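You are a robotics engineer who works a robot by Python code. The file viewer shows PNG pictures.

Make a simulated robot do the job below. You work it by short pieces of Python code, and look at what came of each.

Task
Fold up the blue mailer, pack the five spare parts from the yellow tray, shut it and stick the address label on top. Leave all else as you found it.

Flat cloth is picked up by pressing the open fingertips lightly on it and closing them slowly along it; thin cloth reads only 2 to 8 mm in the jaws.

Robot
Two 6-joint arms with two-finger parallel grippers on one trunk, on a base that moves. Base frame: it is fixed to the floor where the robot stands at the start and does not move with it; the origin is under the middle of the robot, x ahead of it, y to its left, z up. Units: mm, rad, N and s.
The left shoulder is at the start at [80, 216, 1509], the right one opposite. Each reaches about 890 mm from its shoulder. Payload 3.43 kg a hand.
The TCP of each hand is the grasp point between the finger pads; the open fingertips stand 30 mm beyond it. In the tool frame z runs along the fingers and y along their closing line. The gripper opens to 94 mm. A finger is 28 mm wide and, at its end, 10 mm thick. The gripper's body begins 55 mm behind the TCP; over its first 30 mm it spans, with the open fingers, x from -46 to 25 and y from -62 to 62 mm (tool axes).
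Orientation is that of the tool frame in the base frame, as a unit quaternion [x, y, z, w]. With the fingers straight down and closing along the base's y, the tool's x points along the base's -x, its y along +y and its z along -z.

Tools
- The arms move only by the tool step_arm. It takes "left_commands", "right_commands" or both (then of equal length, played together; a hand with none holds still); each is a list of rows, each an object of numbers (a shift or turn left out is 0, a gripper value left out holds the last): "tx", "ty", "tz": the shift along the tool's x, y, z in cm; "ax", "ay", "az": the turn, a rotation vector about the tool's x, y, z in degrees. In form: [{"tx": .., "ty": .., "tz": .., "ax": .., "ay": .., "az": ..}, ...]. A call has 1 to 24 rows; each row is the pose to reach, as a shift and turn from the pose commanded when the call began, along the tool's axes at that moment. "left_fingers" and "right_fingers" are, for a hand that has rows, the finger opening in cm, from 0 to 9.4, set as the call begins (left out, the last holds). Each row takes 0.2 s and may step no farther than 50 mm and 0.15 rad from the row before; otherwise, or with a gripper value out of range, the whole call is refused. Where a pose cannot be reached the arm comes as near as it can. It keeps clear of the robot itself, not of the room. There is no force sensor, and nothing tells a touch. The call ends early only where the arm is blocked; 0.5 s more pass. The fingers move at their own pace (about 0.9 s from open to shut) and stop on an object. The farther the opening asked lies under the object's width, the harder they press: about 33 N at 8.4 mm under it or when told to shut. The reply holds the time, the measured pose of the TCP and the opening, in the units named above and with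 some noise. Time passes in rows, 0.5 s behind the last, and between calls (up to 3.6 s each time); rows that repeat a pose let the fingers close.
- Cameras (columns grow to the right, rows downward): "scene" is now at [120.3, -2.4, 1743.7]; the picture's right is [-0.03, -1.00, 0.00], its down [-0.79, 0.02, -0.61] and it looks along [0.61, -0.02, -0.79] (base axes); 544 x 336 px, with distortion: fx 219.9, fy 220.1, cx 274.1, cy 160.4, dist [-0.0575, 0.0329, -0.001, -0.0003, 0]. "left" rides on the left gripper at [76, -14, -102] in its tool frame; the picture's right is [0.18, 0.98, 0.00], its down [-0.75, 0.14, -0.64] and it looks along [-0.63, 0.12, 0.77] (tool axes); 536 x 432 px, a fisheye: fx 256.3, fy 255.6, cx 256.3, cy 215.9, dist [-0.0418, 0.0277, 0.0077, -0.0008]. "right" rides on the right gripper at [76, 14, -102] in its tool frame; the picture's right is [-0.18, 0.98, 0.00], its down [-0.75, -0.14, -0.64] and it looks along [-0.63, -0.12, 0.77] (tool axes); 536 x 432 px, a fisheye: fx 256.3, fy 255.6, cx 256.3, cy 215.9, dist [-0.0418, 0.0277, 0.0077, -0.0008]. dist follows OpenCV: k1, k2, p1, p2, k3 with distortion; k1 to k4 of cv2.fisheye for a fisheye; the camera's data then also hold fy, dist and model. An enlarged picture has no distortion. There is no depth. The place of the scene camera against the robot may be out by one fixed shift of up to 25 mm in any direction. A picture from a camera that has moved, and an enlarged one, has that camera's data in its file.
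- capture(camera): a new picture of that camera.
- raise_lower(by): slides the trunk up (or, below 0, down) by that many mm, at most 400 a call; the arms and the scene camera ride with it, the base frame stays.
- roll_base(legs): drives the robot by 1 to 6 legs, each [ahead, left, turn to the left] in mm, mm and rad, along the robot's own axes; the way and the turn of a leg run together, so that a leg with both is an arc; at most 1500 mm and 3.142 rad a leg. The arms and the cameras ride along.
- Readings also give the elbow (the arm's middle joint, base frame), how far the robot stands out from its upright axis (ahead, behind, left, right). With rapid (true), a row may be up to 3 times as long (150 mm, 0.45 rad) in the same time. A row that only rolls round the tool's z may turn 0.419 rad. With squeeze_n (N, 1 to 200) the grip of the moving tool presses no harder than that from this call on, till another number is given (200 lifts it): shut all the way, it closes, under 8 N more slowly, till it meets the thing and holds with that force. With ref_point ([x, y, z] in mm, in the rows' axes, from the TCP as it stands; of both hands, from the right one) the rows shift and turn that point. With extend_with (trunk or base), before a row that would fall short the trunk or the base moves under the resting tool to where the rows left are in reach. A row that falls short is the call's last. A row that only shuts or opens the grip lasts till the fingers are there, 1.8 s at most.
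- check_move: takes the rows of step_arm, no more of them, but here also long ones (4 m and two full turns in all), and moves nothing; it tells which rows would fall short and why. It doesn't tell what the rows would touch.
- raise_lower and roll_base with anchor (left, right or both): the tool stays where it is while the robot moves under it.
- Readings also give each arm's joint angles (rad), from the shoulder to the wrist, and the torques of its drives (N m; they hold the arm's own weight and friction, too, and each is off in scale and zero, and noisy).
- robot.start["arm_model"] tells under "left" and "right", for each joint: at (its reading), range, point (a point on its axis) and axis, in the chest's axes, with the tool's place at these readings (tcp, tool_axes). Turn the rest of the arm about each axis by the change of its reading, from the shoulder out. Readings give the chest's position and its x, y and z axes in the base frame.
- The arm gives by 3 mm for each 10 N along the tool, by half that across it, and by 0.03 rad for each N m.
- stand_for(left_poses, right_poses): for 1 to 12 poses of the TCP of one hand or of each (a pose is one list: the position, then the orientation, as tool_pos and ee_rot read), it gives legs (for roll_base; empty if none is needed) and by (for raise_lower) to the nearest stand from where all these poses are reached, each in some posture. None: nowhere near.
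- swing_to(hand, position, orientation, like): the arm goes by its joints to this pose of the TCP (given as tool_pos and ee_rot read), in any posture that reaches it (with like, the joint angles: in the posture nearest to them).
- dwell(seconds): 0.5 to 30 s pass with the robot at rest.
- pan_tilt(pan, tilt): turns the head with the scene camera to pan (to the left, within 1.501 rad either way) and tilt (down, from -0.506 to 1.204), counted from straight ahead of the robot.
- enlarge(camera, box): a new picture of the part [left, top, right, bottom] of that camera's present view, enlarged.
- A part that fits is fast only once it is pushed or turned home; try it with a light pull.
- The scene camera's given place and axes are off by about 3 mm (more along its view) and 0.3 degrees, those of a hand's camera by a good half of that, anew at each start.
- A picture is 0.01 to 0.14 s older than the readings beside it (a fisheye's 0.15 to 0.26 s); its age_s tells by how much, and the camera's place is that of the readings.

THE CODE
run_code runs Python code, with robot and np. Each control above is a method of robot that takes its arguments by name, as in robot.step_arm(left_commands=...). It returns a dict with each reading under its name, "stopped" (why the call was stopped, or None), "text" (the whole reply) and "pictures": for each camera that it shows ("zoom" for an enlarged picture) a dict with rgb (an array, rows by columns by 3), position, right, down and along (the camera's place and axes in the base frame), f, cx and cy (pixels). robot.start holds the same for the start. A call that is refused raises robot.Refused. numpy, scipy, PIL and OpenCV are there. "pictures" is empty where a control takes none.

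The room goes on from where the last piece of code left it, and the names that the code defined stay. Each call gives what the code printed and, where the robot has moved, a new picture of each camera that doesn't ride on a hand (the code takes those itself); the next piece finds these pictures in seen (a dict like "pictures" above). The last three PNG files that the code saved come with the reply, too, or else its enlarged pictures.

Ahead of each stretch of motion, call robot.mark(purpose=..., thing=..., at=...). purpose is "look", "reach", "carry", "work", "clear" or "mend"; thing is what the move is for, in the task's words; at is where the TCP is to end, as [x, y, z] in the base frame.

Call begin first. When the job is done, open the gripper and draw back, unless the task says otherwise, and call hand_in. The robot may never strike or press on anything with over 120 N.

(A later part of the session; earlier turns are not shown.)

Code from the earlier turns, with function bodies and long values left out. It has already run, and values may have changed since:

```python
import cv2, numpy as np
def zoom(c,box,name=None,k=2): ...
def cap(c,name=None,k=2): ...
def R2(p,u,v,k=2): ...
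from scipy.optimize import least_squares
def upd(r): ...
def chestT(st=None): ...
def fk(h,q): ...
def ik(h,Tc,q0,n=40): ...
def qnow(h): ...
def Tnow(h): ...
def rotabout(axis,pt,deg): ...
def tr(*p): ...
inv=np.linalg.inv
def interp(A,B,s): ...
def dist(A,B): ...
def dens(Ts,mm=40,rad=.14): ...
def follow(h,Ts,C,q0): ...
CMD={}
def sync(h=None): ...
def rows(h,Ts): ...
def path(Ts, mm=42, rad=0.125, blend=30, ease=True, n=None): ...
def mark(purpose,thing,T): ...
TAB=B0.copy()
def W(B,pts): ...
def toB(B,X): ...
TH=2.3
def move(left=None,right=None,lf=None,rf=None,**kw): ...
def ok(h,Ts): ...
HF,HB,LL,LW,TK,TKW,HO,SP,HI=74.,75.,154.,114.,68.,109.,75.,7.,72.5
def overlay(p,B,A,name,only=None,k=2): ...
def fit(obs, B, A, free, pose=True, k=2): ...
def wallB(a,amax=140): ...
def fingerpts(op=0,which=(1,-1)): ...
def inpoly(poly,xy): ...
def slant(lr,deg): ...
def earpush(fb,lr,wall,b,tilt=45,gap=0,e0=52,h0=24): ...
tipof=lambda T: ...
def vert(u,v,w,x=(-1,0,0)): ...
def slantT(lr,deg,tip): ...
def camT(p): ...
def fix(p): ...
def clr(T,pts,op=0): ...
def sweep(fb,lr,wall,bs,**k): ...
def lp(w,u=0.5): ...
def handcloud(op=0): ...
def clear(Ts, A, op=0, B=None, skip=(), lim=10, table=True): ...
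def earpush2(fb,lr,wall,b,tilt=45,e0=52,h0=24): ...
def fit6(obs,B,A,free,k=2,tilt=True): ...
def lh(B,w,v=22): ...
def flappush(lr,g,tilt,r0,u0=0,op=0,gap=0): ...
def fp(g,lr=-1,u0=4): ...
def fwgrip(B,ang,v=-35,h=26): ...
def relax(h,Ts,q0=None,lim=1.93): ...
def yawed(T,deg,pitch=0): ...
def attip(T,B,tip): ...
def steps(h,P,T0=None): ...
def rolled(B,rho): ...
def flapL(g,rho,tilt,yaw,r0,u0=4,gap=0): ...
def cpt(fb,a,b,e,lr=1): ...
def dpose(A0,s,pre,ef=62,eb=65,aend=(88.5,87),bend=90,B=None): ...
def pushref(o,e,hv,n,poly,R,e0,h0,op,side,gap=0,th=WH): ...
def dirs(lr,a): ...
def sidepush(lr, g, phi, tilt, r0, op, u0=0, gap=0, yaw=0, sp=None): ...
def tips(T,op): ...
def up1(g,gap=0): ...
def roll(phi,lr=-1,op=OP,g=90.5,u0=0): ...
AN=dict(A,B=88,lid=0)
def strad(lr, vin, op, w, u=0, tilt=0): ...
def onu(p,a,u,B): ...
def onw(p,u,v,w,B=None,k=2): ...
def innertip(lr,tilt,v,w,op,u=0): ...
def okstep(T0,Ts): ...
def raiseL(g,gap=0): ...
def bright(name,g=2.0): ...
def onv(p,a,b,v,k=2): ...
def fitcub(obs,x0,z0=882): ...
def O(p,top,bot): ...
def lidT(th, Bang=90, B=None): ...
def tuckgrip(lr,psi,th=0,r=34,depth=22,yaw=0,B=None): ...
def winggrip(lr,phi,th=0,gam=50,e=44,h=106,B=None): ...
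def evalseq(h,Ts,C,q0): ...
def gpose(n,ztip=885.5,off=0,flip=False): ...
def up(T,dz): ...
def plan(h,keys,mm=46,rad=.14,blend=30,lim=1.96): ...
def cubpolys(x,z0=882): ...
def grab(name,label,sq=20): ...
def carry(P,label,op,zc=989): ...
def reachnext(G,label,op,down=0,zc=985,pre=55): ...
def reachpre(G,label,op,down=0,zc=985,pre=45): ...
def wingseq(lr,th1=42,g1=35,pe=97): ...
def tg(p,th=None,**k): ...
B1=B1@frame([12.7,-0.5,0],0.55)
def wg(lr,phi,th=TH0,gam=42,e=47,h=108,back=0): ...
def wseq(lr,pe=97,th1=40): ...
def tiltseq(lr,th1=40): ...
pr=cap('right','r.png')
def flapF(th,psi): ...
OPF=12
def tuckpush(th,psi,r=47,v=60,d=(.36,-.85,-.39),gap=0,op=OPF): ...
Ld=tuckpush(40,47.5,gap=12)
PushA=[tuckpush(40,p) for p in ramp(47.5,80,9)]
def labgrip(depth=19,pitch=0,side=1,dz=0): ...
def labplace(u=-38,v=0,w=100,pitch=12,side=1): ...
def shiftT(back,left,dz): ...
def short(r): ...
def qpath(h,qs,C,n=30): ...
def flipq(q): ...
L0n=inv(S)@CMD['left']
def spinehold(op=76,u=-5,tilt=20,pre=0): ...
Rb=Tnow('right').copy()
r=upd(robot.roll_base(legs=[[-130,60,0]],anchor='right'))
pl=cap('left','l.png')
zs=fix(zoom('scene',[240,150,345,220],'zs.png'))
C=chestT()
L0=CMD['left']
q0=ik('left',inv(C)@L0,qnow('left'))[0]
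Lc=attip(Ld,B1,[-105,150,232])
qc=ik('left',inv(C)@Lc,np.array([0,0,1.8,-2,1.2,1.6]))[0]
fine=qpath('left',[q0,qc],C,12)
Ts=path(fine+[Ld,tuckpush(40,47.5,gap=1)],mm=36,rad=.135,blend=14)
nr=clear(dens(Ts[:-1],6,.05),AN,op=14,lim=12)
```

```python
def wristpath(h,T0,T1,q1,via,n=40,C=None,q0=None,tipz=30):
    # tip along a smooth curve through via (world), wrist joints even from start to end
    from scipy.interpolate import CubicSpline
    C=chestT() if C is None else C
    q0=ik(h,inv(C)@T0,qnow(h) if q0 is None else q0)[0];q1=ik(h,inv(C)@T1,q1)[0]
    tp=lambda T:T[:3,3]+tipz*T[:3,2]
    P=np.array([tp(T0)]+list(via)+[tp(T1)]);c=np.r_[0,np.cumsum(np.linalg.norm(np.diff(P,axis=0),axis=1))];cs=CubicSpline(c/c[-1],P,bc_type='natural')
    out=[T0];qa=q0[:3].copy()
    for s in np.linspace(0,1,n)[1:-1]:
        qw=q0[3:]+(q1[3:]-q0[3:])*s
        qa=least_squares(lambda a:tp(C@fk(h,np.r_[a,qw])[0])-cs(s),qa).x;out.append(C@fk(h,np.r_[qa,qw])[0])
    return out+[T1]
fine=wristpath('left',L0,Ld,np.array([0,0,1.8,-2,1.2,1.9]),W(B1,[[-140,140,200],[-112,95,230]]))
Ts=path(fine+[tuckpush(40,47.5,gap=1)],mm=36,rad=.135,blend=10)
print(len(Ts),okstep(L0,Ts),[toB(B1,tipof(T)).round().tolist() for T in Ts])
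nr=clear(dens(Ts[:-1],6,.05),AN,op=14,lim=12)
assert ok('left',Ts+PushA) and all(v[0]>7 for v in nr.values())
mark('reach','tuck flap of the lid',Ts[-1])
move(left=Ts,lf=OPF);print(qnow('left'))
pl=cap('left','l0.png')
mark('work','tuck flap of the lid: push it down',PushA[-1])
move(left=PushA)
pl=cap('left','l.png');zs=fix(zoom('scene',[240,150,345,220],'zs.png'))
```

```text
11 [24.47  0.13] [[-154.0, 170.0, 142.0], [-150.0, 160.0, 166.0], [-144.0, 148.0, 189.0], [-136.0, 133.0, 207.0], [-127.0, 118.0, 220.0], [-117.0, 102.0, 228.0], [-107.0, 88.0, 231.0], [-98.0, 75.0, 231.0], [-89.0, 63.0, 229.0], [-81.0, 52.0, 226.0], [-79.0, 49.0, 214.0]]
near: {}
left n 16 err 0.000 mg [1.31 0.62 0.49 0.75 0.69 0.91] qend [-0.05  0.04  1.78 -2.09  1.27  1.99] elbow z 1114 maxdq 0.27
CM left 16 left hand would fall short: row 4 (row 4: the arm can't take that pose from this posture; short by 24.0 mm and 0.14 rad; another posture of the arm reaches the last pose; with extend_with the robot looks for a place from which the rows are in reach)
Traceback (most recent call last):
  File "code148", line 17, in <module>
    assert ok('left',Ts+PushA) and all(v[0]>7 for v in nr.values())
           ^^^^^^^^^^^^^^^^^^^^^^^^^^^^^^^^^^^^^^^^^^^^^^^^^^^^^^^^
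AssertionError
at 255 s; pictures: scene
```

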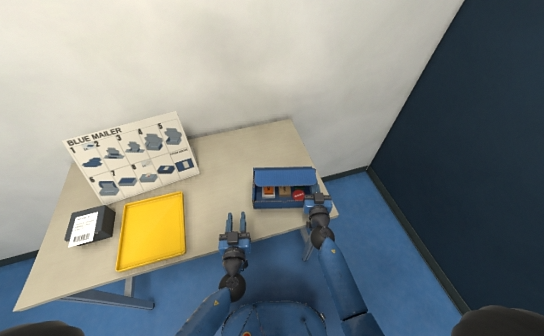

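```python
for n in (11,12,13,14,16):
    Tt=path(fine+[tuckpush(40,47.5,gap=1)],mm=36,rad=.135,blend=10,n=n)
    qs=evalseq('left',Tt,C,qnow('left'))[0];i=np.abs(qs[:,4]).argmin()
    print(n,qs[i-1:i+2,3:].round(2).tolist(),short(robot.check_move(left_commands=rows('left',Tt)))[0][:90])
fine2=wristpath('left',L0,Ld,np.array([0,0,1.8,1.1,-1.3,-1.2]),W(B1,[[-140,140,200],[-112,95,230]]))
T2=path(fine2+[tuckpush(40,47.5,gap=1)],mm=36,rad=.135,blend=10)
qs,e,mg,el=evalseq('left',T2,C,qnow('left'));print(len(T2),okstep(L0,T2),mg,np.abs(np.diff(qs,axis=0)).max(0));print([(B1[:3,:3].T@T[:3,2]).round(2).tolist() for T in T2])
clear(dens(T2[:-1],6,.05),AN,op=14,lim=12);print(ok('left',T2+PushA))
```

```text
11 [[-1.7, -0.26, 1.82], [-1.74, 0.0, 1.83], [-1.84, 0.25, 1.91]] left hand would fall short: row 4 (row 4: the arm can't take that pose from this posture; 
12 [[-1.69, -0.3, 1.81], [-1.75, -0.06, 1.85], [-1.82, 0.17, 1.9]] every row is in reach
13 [[-1.74, -0.11, 1.84], [-1.8, 0.11, 1.89], [-1.85, 0.31, 1.92]] left hand would fall short: row 4 (row 4: the arm can't take that pose from this posture; 
14 [[-1.73, -0.15, 1.84], [-1.79, 0.05, 1.88], [-1.84, 0.24, 1.91]] every row is in reach
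16 [[-1.71, -0.22, 1.83], [-1.75, -0.05, 1.85], [-1.81, 0.12, 1.89]] every row is in reach
13 [31.43  0.13] [1.21 0.68 0.24 1.51 0.69 1.51] [0.08 0.05 0.16 0.36 0.09 0.39]
[[0.98, 0.06, -0.21], [0.94, 0.04, -0.33], [0.9, -0.02, -0.44], [0.86, -0.12, -0.5], [0.81, -0.22, -0.54], [0.77, -0.32, -0.56], [0.72, -0.42, -0.56], [0.66, -0.51, -0.55], [0.6, -0.6, -0.53], [0.53, -0.68, -0.5], [0.46, -0.76, -0.46], [0.38, -0.83, -0.41], [0.36, -0.85, -0.39]]
near: {}
left n 18 err 0.000 mg [1.21 0.68 0.24 1.51 0.69 1.51] qend [-0.05  0.04  1.78  1.05 -1.27 -1.15] elbow z 1114 maxdq 0.39
CM left 18 every row is in reach
True
at 255 s; pictures: scene
```

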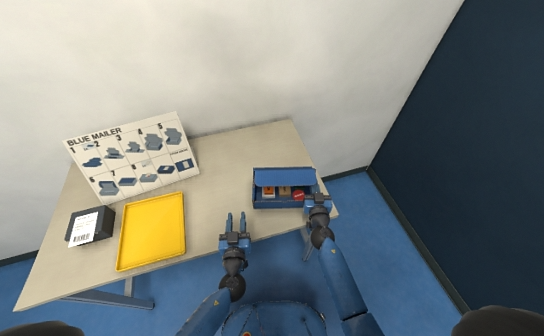

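```python
mark('reach','tuck flap of the lid',T2[-1])
move(left=T2,lf=OPF);print(qnow('left'))
mark('work','tuck flap of the lid: push it down',PushA[-1])
move(left=PushA)
pl=cap('left','l.png');zs=fix(zoom('scene',[240,150,345,220],'zs.png'))
AN['tuck']=80;overlay(pl,B1,AN,'lo.png',only=['F','oL','lid','tuck','wL'])
```

```text
left t 258.4 pos [ 717.1 -396.  1106.4] dev [ 1.27 -0.72  0.33] rot 0.005 grip 12.3
[-0.05  0.04  1.87  1.02 -1.31 -1.06]
left t 259.9 pos [ 721.5 -395.9 1079.4] dev [0.82 0.16 1.07] rot 0.004 grip 11.7
at 260 s; pictures: scene, l.png, zs.png, lo.png
```

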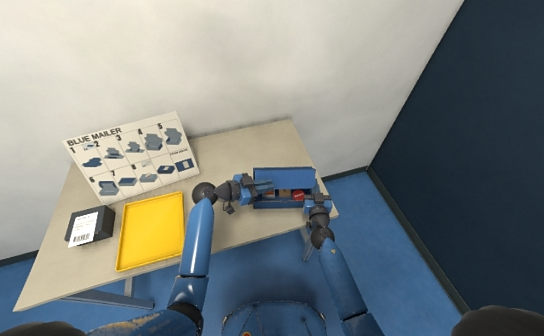

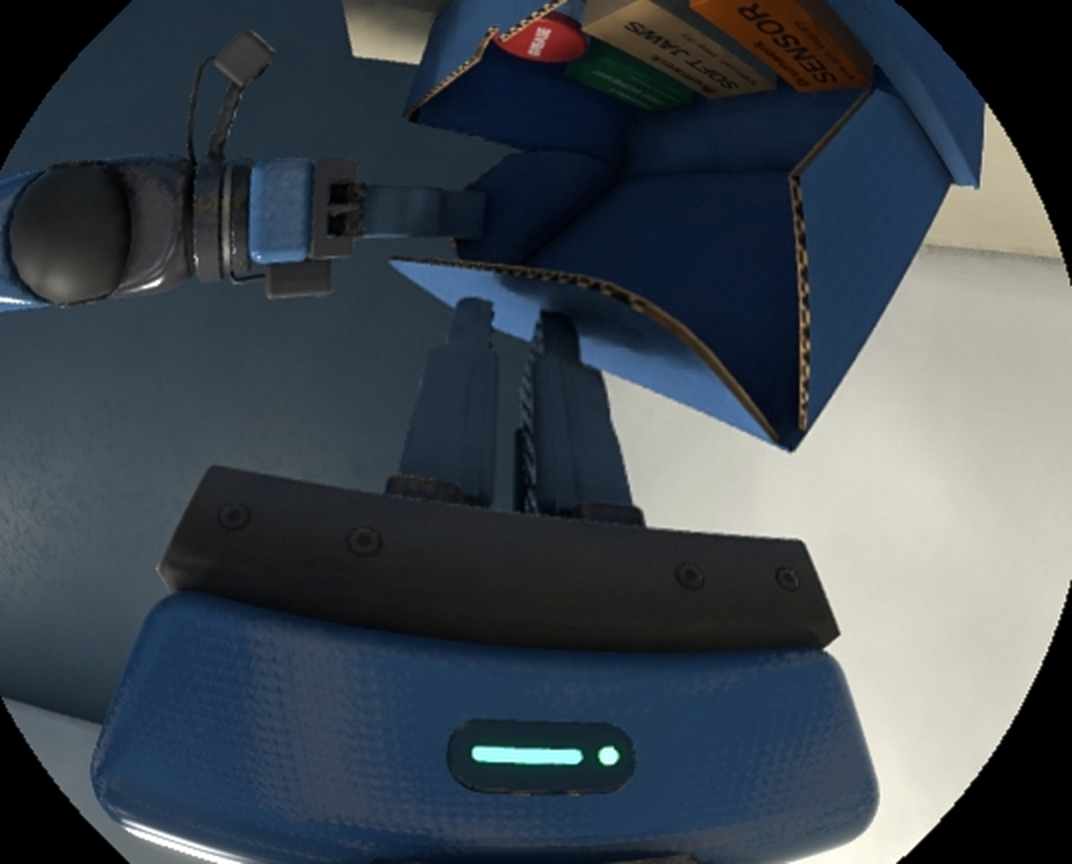

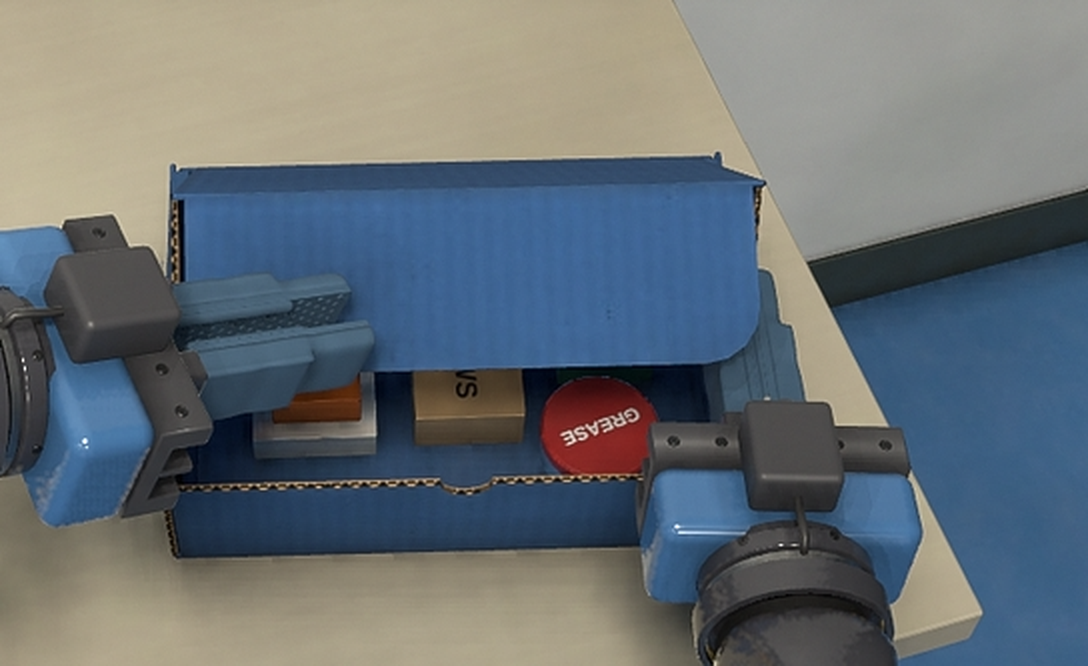

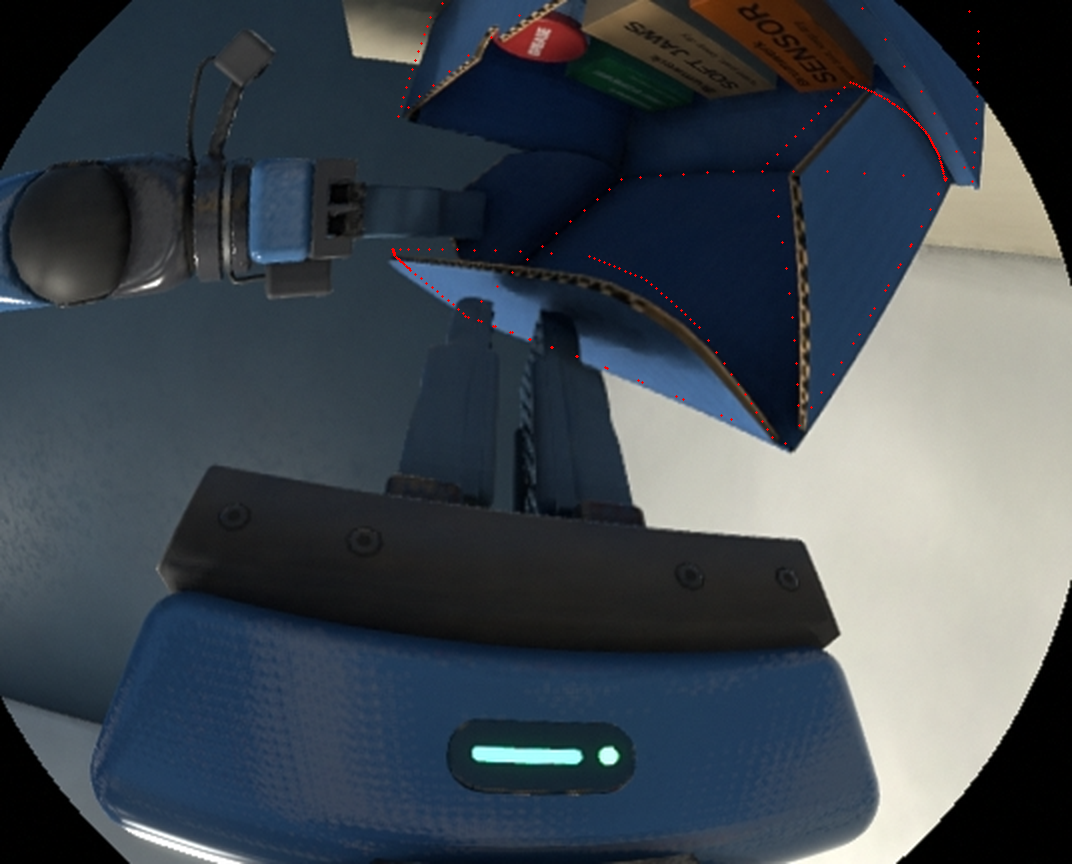

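```python
_,At=fit([(pl,'tuck',6,693,343),(pl,'tuck',7,776,440),(pl,'tuck',2,392,260),(pl,'lid',2,792,450),(pl,'wL',6,793,175),(pl,'wL',5,872,92)],B1,AN,['lid','tuck','wL'],pose=False)
AN.update(tuck=76,wL=88)
R0=CMD['right'];Ra=R0@tr(0,0,-33);Rp=spinehold(pre=-22)
fine=wristpath('right',Ra,Rp,np.array([.09,.5,1.19,.35,-1.71,-1.62]),W(B1,[[-72,-140,128],[-45,-165,115]]))
TsR=path([R0]+fine,mm=30,rad=.135,blend=8)
print(len(TsR),okstep(R0,TsR),[toB(B1,tipof(T)).round().tolist() for T in TsR])
k=7
clear(dens(TsR[1:k],5,.04),AN,op=14,lim=12);clear(dens(TsR[k-1:],5,.04),AN,op=76,lim=12);print(ok('right',TsR+[spinehold(pre=4.5)]))
```

```text
shift [0. 0. 0.] {'lid': np.float64(39.1), 'tuck': np.float64(78.2), 'wL': np.float64(86.0)} res [1.  1.  1.7 1.5 0.5 2.2]
21 [18.98  0.13] [[-44.0, -113.0, 133.0], [-63.0, -116.0, 134.0], [-68.0, -124.0, 132.0], [-71.0, -132.0, 130.0], [-72.0, -139.0, 128.0], [-70.0, -147.0, 126.0], [-65.0, -153.0, 123.0], [-59.0, -159.0, 120.0], [-52.0, -163.0, 118.0], [-46.0, -165.0, 115.0], [-40.0, -165.0, 113.0], [-35.0, -164.0, 111.0], [-30.0, -162.0, 109.0], [-26.0, -160.0, 107.0], [-22.0, -157.0, 105.0], [-18.0, -154.0, 104.0], [-15.0, -151.0, 102.0], [-12.0, -148.0, 101.0], [-9.0, -144.0, 99.0], [-6.0, -141.0, 98.0], [-5.0, -140.0, 97.0]]
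near: {}
near: {('finger', 'sR'): (8.7, 6), ('finger', 'iR'): (11.4, 2), ('finger', 'oR'): (8.7, 6), ('rail', 'tuck'): (10.8, 24)}
right n 22 err 0.000 mg [1.54 0.85 0.66 1.39 0.23 1.38] qend [ 0.09  0.49  1.18  0.35 -1.7  -1.62] elbow z 1114 maxdq 0.23
CM right 22 every row is in reach
True
at 260 s; pictures: scene
```

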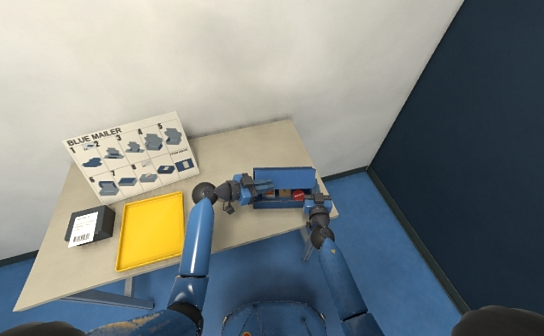

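```python
AN.update(lid=39.5,tuck=78)
Rq=attip(rotabout(B1[:3,1],tipof(Ra),24)@interp(Ra,Rp,.12),B1,[-70,-142,128])
Rr=attip(interp(Rq,Rp,.5),B1,[-42,-163,114])
TsR=path([R0,Ra,Rq,Rr,Rp],mm=30,rad=.138,blend=14)
qs,e,mg,el=evalseq('right',TsR,C,qnow('right'))
print(len(TsR),okstep(R0,TsR),np.abs(np.diff(qs,axis=0)).max(0),qs[:,4].round(2),[toB(B1,tipof(T)).round().tolist() for T in TsR])
k=6
n1=clear(dens(TsR[1:k],5,.04),AN,op=14,lim=12);n2=clear(dens(TsR[k-1:],5,.04),AN,op=76,lim=12)
assert ok('right',TsR+[spinehold(pre=4.5)]) and all(v[0]>6 for v in list(n1.values())+list(n2.values())) and np.abs(np.diff(qs,axis=0)).max()<.5
mark('clear','right wing of the lid',TsR[k-1])
move(right=[R0]*3+TsR[:k],rf=14)
mark('reach','top of the right side wall, to steady the mailer',Rp)
move(right=TsR[k:],rf=76)
pl=cap('left','l.png');pr=cap('right','r.png');overlay(pr,B1,AN,'ro.png',only=['F','oR','sR','lid','tuck','wR'])
```

```text
17 [17.71  0.14] [0.07 0.07 0.11 0.65 0.22 0.68] [-0.26 -0.26 -0.38 -0.59 -0.8  -0.96 -1.07 -1.18 -1.29 -1.4  -1.49 -1.57 -1.63 -1.69 -1.73 -1.77 -1.78] [[-44.0, -113.0, 133.0], [-61.0, -117.0, 134.0], [-63.0, -124.0, 132.0], [-65.0, -131.0, 130.0], [-69.0, -139.0, 129.0], [-66.0, -144.0, 126.0], [-61.0, -147.0, 124.0], [-56.0, -151.0, 121.0], [-51.0, -155.0, 119.0], [-46.0, -159.0, 116.0], [-41.0, -162.0, 114.0], [-35.0, -158.0, 110.0], [-28.0, -153.0, 107.0], [-21.0, -149.0, 104.0], [-15.0, -145.0, 101.0], [-8.0, -142.0, 99.0], [-5.0, -140.0, 97.0]]
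near: {('finger', 'wR'): (10.6, 0), ('finger', 'tuck'): (11.0, 0)}
near: {}
right n 18 err 0.000 mg [1.63 0.85 0.56 1.39 0.23 1.38] qend [ 0.09  0.49  1.18  0.35 -1.7  -1.62] elbow z 1114 maxdq 0.68
CM right 18 every row is in reach
Traceback (most recent call last):
  File "code152", line 9, in <module>
    assert ok('right',TsR+[spinehold(pre=4.5)]) and all(v[0]>6 for v in list(n1.values())+list(n2.values())) and np.abs(np.diff(qs,axis=0)).max()<.5
           ^^^^^^^^^^^^^^^^^^^^^^^^^^^^^^^^^^^^^^^^^^^^^^^^^^^^^^^^^^^^^^^^^^^^^^^^^^^^^^^^^^^^^^^^^^^^^^^^^^^^^^^^^^^^^^^^^^^^^^^^^^^^^^^^^^^^^^^^^
AssertionError
at 260 s; pictures: scene
```

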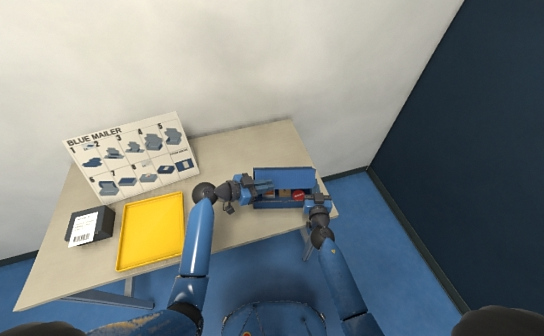

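```python
def pathq(h,keys,mm=40,rad=.135,dq=.33,blend=14,q0=None,lim=1.97):
    fine=[keys[0]]+relax(h,path(keys,mm=mm/5,rad=rad/5,blend=blend,ease=False),q0=q0,lim=lim)
    qs=follow(h,fine,chestT(),qnow(h) if q0 is None else q0)[0]
    d=np.array([dist(a,b) for a,b in zip(fine[:-1],fine[1:])])
    c=np.r_[0,np.cumsum(np.maximum.reduce([d[:,0]/mm,d[:,1]/rad,np.abs(np.diff(qs,axis=0)).max(1)/dq])+1e-9)]
    n=max(1,int(np.ceil(c[-1]+(1 if c[-1]>1.5 else 0))));w=np.ones(n)
    if n>=3:w[0]=.6;w[-1]=.45
    out=[]
    for t in np.cumsum(w)/w.sum()*c[-1]:
        x=np.interp(t,c,np.arange(len(c)));i=min(int(x),len(fine)-2);out.append(interp(fine[i],fine[i+1],x-i))
    return out
TsR=pathq('right',[R0,Ra,Rq,Rr,Rp],mm=30,rad=.138)
print(len(TsR),okstep(R0,TsR))
k=7
n1=clear(dens(TsR[1:k],5,.04),AN,op=14,lim=12);n2=clear(dens(TsR[k-1:],5,.04),AN,op=76,lim=12)
assert ok('right',TsR+[spinehold(pre=4.5)]) and all(v[0]>6 for v in list(n1.values())+list(n2.values()))
mark('clear','right wing of the lid',TsR[k-1])
move(right=[R0]*3+TsR[:k],rf=14)
mark('reach','top of the right side wall, to steady the mailer',Rp)
move(right=TsR[k:],rf=76)
pl=cap('left','l.png');pr=cap('right','r.png');overlay(pr,B1,AN,'ro.png',only=['F','oR','sR','lid','tuck','wR'])
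```

```text
19 [17.93  0.14]
near: {('finger', 'wR'): (10.4, 1), ('finger', 'tuck'): (10.1, 0)}
near: {}
right n 20 err 0.000 mg [1.63 0.85 0.56 1.39 0.23 1.38] qend [ 0.09  0.49  1.18  0.35 -1.7  -1.62] elbow z 1114 maxdq 0.33
CM right 20 every row is in reach
right t 263.4 pos [ 680.  -605.6 1025.1] dev [ 0.85  1.54 -0.24] rot 0.002 grip 13.9
right t 266.2 pos [ 765.1 -629.2 1005.5] dev [ 0.68  1.34 -0.06] rot 0.004 grip 75.5
at 266 s; pictures: scene, l.png, r.png, ro.png
```

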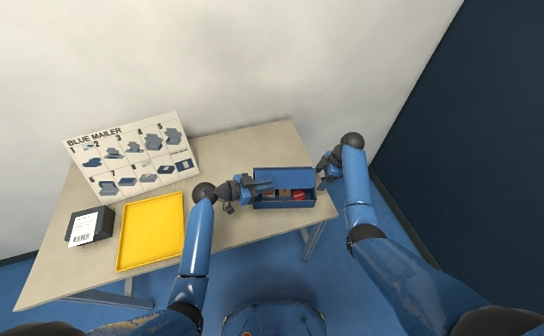

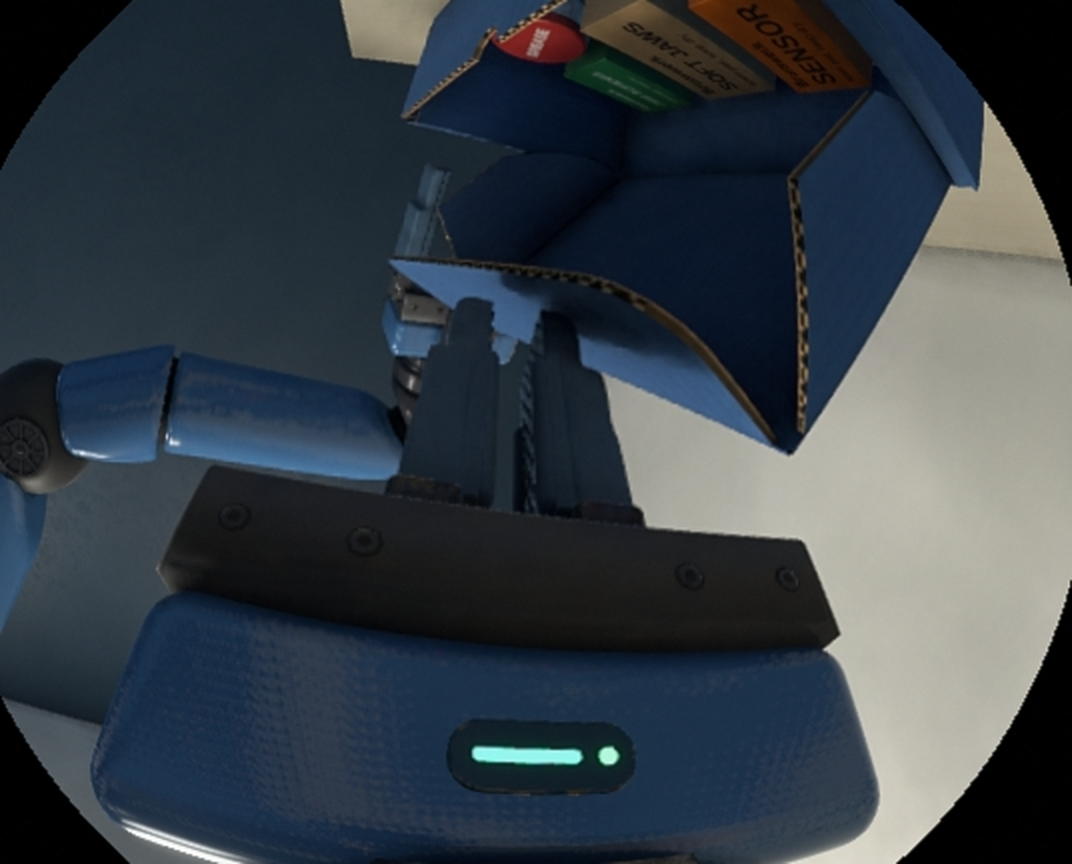

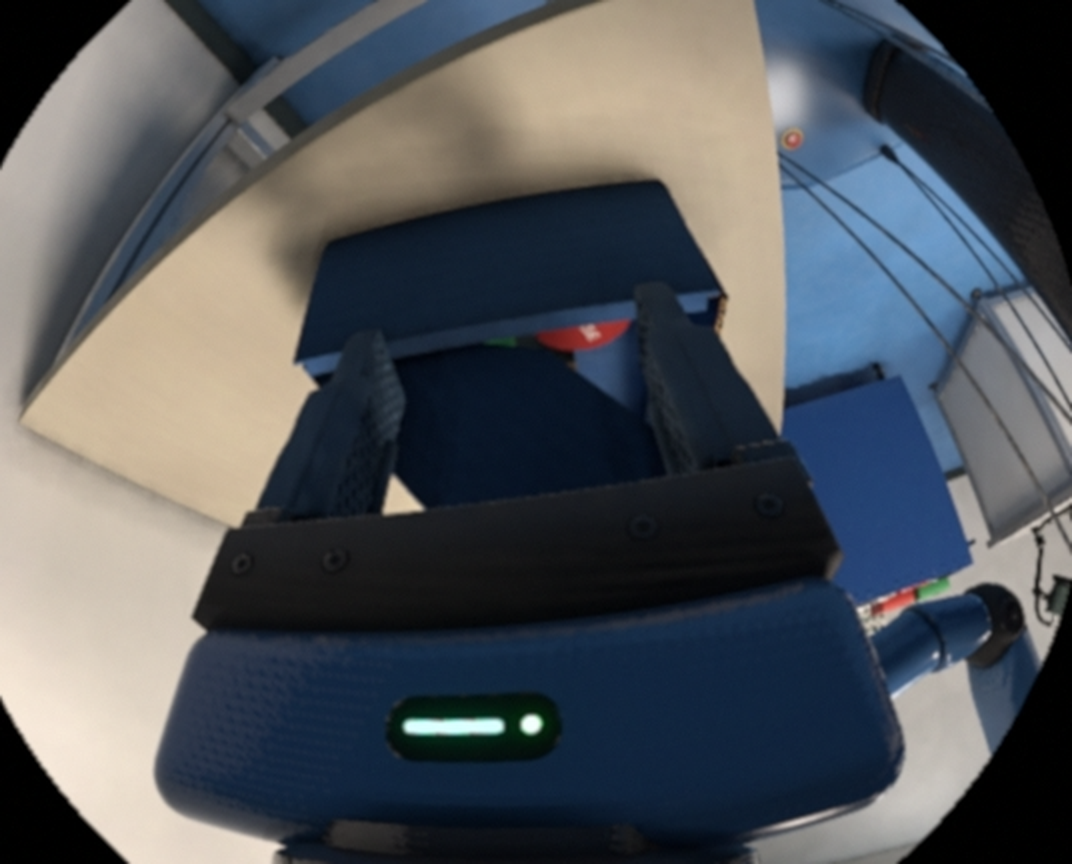

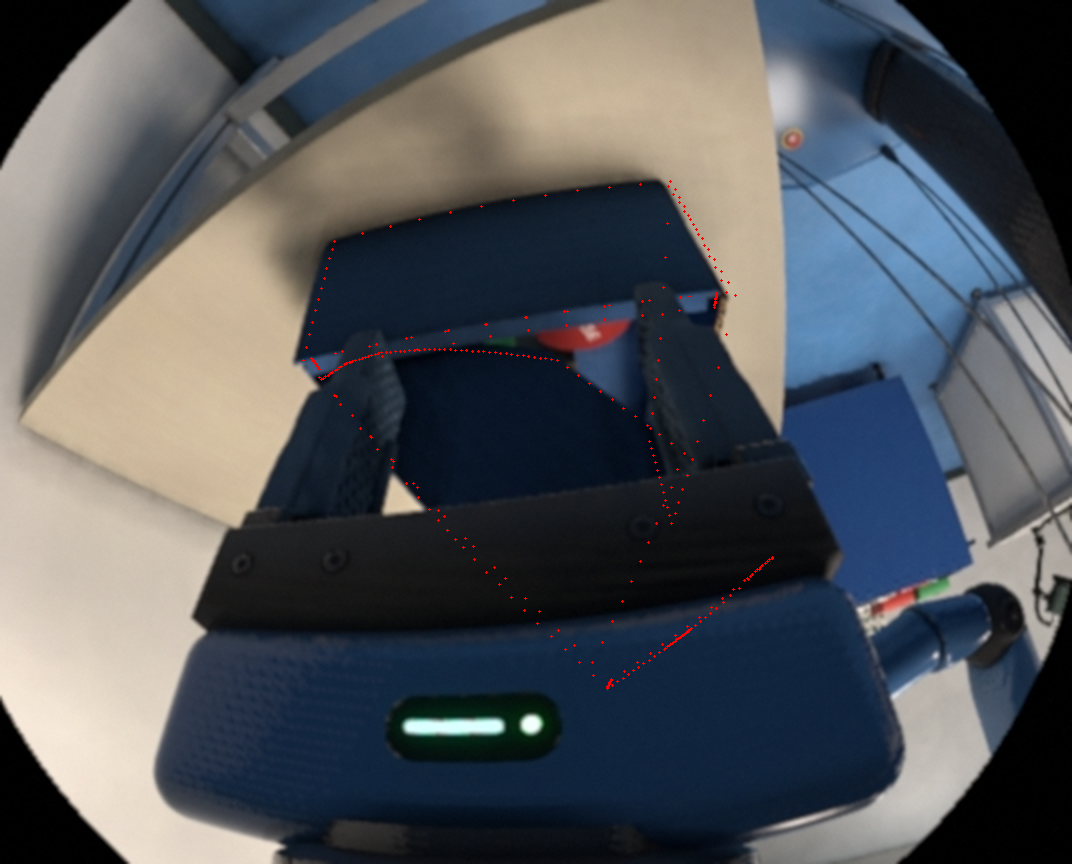

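```python
Rh=spinehold(pre=5)
mark('work','right side wall of the blue mailer: hold the box down',Rh)
move(right=path([CMD['right'],Rh],mm=12))
def tp(th,psi): return tuckpush(th,psi,gap=-2.2)
keys=[CMD['left']]+[tp(*a) for a in [(41,85),(44,92),(48,98),(53,102),(58,103.5),(61.5,104)]]
Ts=path(keys,mm=13,blend=6);assert ok('left',Ts)
mark('work','tuck flap of the lid: guide it inside the front wall',Ts[-1])
move(left=Ts)
AN.update(lid=61.5,tuck=104)
pl=cap('left','l.png');overlay(pl,B1,AN,'lo.png',only=['F','oL','lid','tuck','wL']);pr=cap('right','r.png')
```

```text
right t 267.3 pos [ 767.4 -620.9  983.3] dev [1.52 0.52 3.11] rot 0.002 grip 75.5
left n 7 err 0.000 mg [1.82 1.17 0.81 1.75 0.75 1.65] qend [-0.05  0.01  1.59  1.12 -1.17 -1.35] elbow z 1115 maxdq 0.03
CM left 7 every row is in reach
left t 269.0 pos [ 711.9 -393.9 1011. ] dev [-2.5   1.15  1.12] rot 0.005 grip 11.8
at 269 s; pictures: scene, l.png, lo.png, r.png
```

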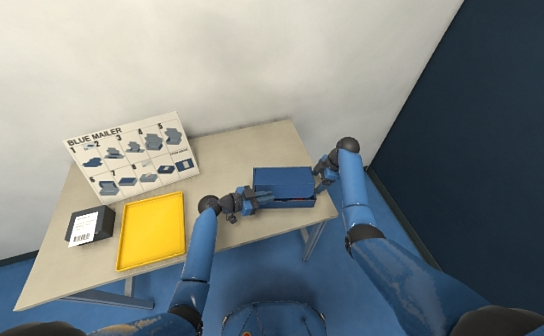

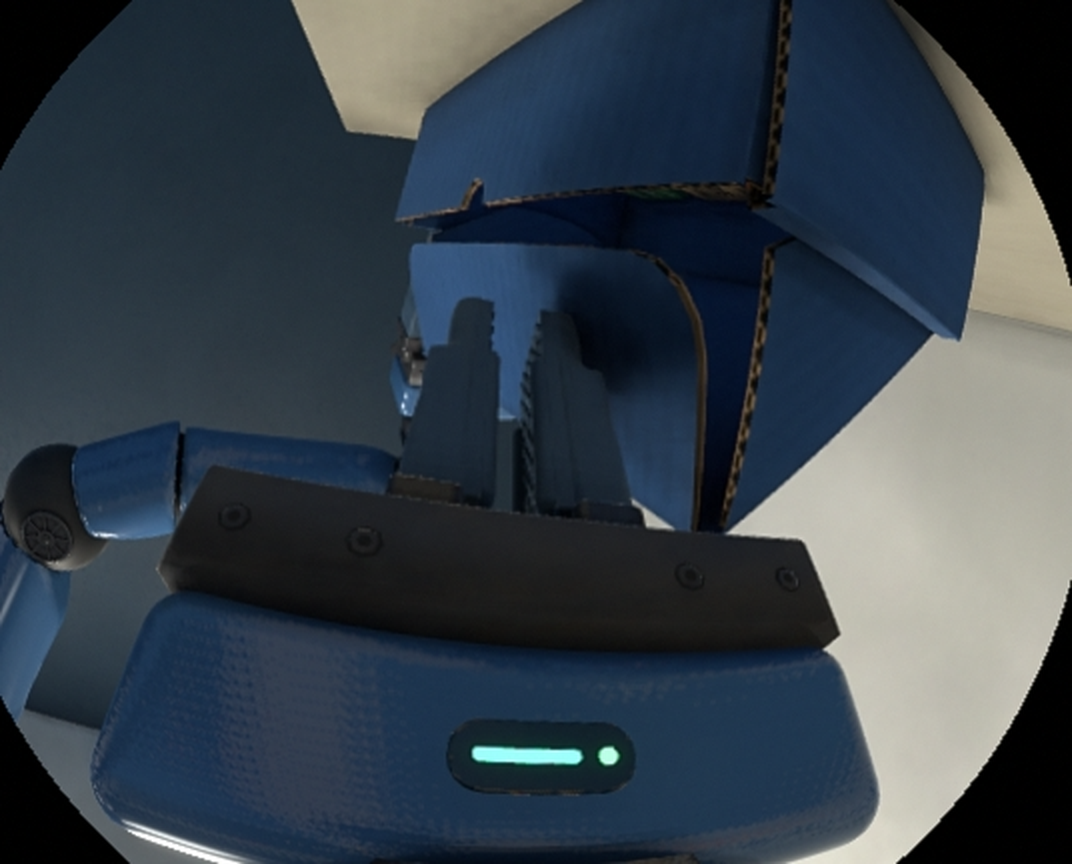

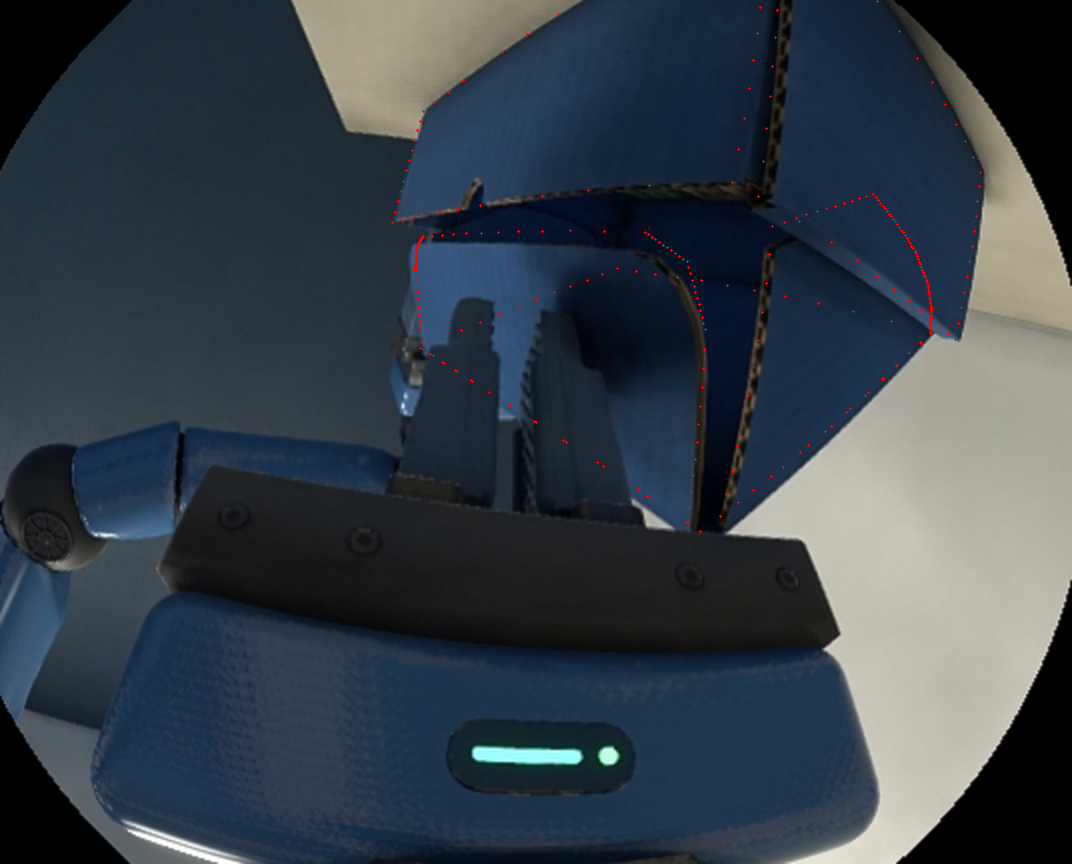

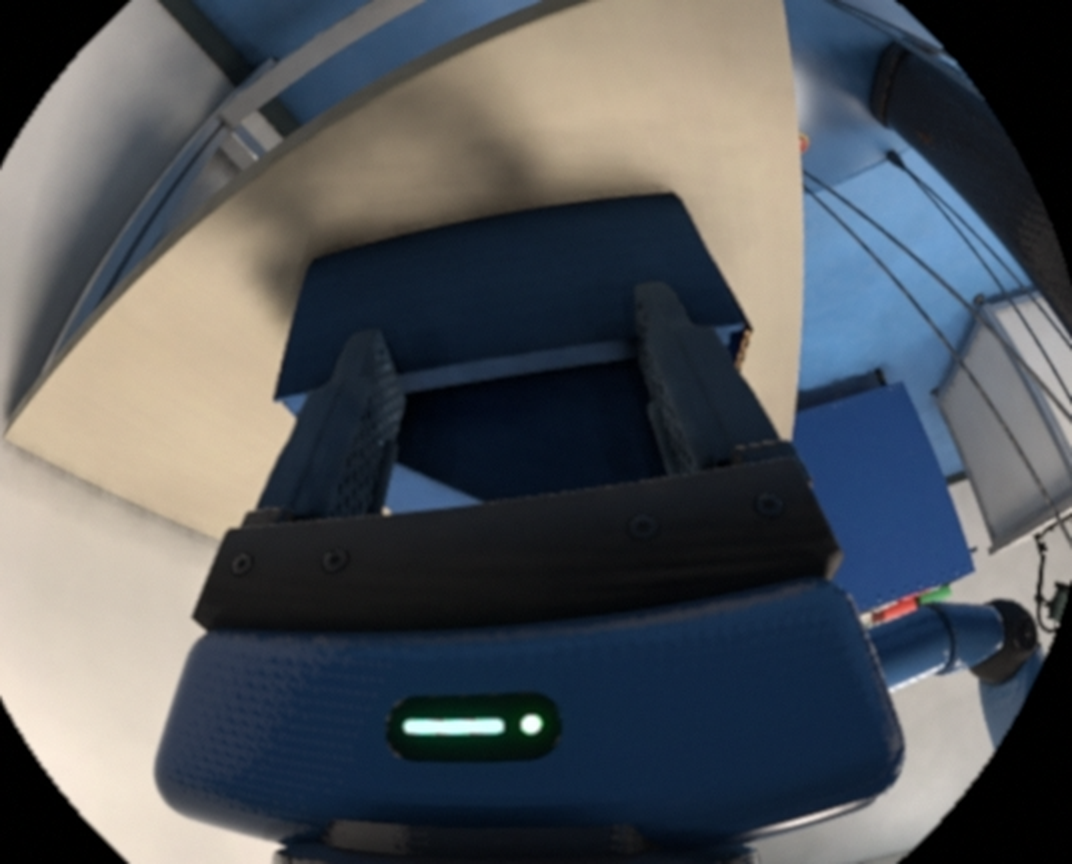

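```python
z1=zoom('left',[290,75,410,195],'z1.png');bright('z1.png',1.7)
_,At=fit([(pl,'tuck',4,640,252),(pl,'tuck',6,699,325),(pl,'tuck',3,416,244),(pl,'wL',6,768,248),(pl,'F',2,752,184),(pl,'F',1,398,219)],B1,AN,['lid','tuck','wL','F'],pose=False)
print(flapF(At['lid'],At['tuck'])@[TH,0,TK,1])
print('flap corner',onv(pl,640,252,89),'wall top inner',onv(pl,640,198,89))
zs=fix(zoom('scene',[245,160,325,215],'zs.png'))
```

```text
shift [0. 0. 0.] {'lid': np.float64(60.3), 'tuck': np.float64(102.2), 'wL': np.float64(88.2), 'F': np.float64(88.7)} res [1.8 4.2 1.3 2.1 2.  2.8]
[-77.46  -0.    89.5    1.  ]
flap corner [-74.06  89.    88.03] wall top inner [-76.89  89.    75.3 ]
at 269 s; pictures: z1.png, zs.png
```

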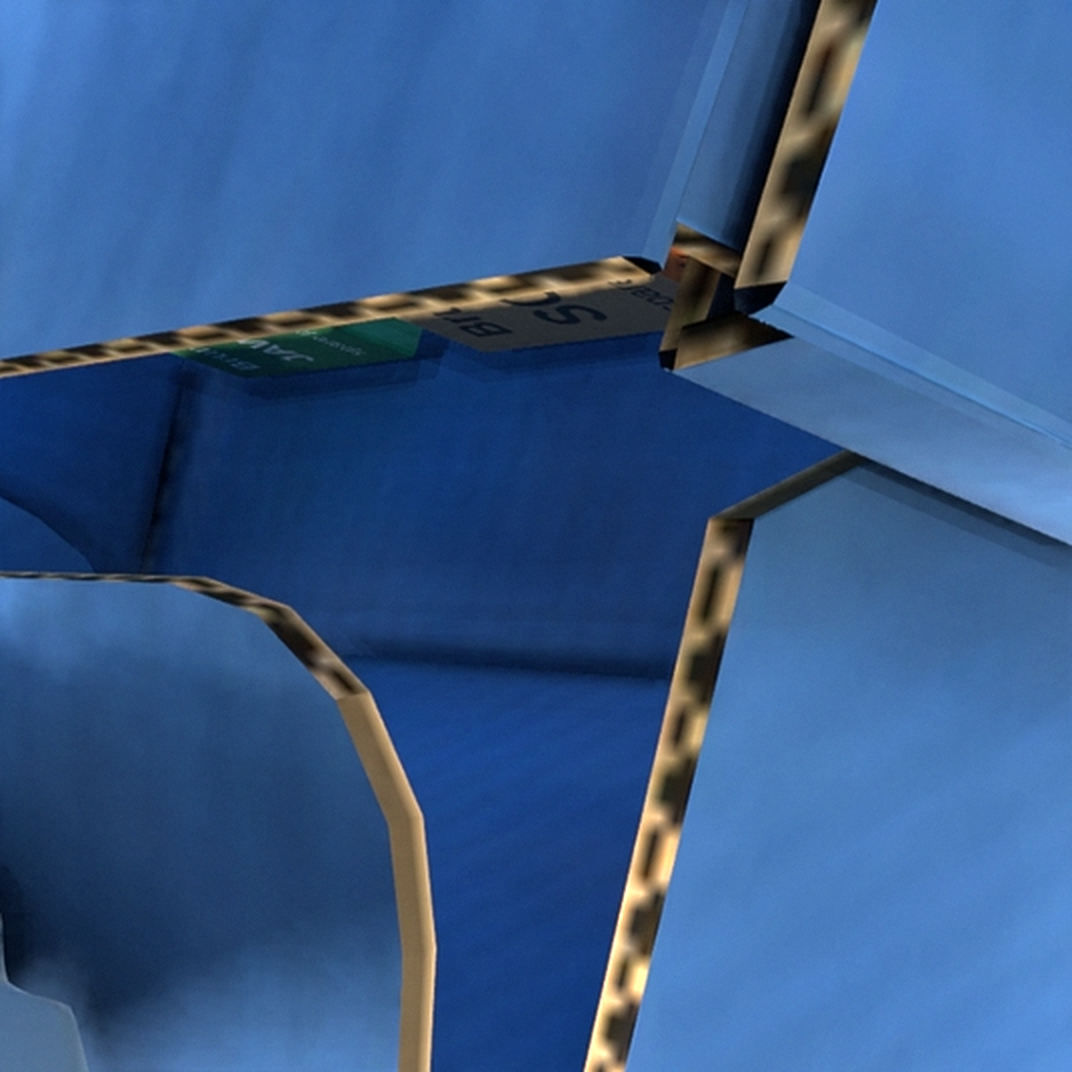

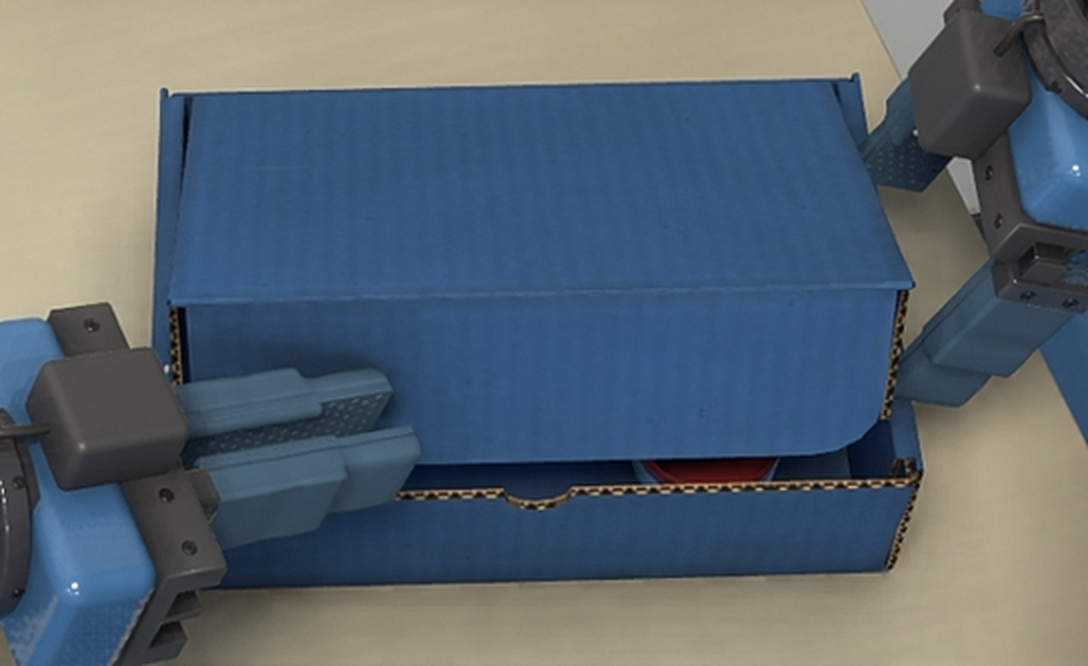

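```python
def lineuw(obs):
    A=[];b=[]
    for p,x,y in obs:
        o,d=R2(p,x,y);o=toB(B1,o);d=B1[:3,:3].T@d;n=np.array([d[2],-d[0]]);n/=np.linalg.norm(n);A.append(n);b.append(n@o[[0,2]])
    s=np.linalg.lstsq(np.array(A),np.array(b),rcond=None)[0];return s,(np.array(A)@s-b).round(1)
print('flap outer bottom edge',lineuw([(zs,440,465),(zs,800,455),(z1,5,578),(z1,170,583),(pl,470,244)]))
print('wall inner top edge',lineuw([(zs,440,490),(zs,800,480),(z1,5,376),(z1,400,317),(z1,620,279)]))
print('wall outer top edge',lineuw([(zs,440,497),(zs,800,487),(z1,5,358),(z1,400,294),(z1,610,258)]))
```

```text
flap outer bottom edge (array([-79.86,  88.98]), array([ 0. , -0. ,  0.1,  0.1, -0.2]))
wall inner top edge (array([-81.65,  75.22]), array([ 0.1, -0.1, -0.1,  0.1, -0. ]))
wall outer top edge (array([-84.03,  74.97]), array([ 0.1, -0.1, -0.2,  0.1,  0.1]))
at 269 s; pictures: none, as the robot has not moved
```

```python
def tp(th,psi,g=-6): return tuckpush(th,psi,gap=g)
keys=[CMD['left'],tp(62.5,104.5),tp(65,104.5),tp(68.5,104),tp(71.8,102.5,-5)]
Ts=path(keys,mm=7,blend=4);assert ok('left',Ts)
fp=fingerpts(OPF);D=inv(B1)@Ts[-1];X=fp@D[:3,:3].T+D[:3,3];print('lowest finger point',X[X[:,2].argmin()])
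mark('work','tuck flap of the lid: slide it in behind the front wall',Ts[-1])
move(left=Ts)
pl=cap('left','l.png');zs=fix(zoom('scene',[245,160,325,215],'zs.png'))
```

```text
left n 6 err 0.000 mg [1.81 1.17 0.99 1.71 0.84 1.57] qend [-0.05  0.02  1.5   1.15 -1.13 -1.43] elbow z 1115 maxdq 0.02
CM left 6 every row is in reach
lowest finger point [-100.4    47.52   78.53]
left t 270.5 pos [ 709.3 -393.6  983.3] dev [-2.41  1.02  0.2 ] rot 0.008 grip 11.6
at 271 s; pictures: scene, l.png, zs.png
```

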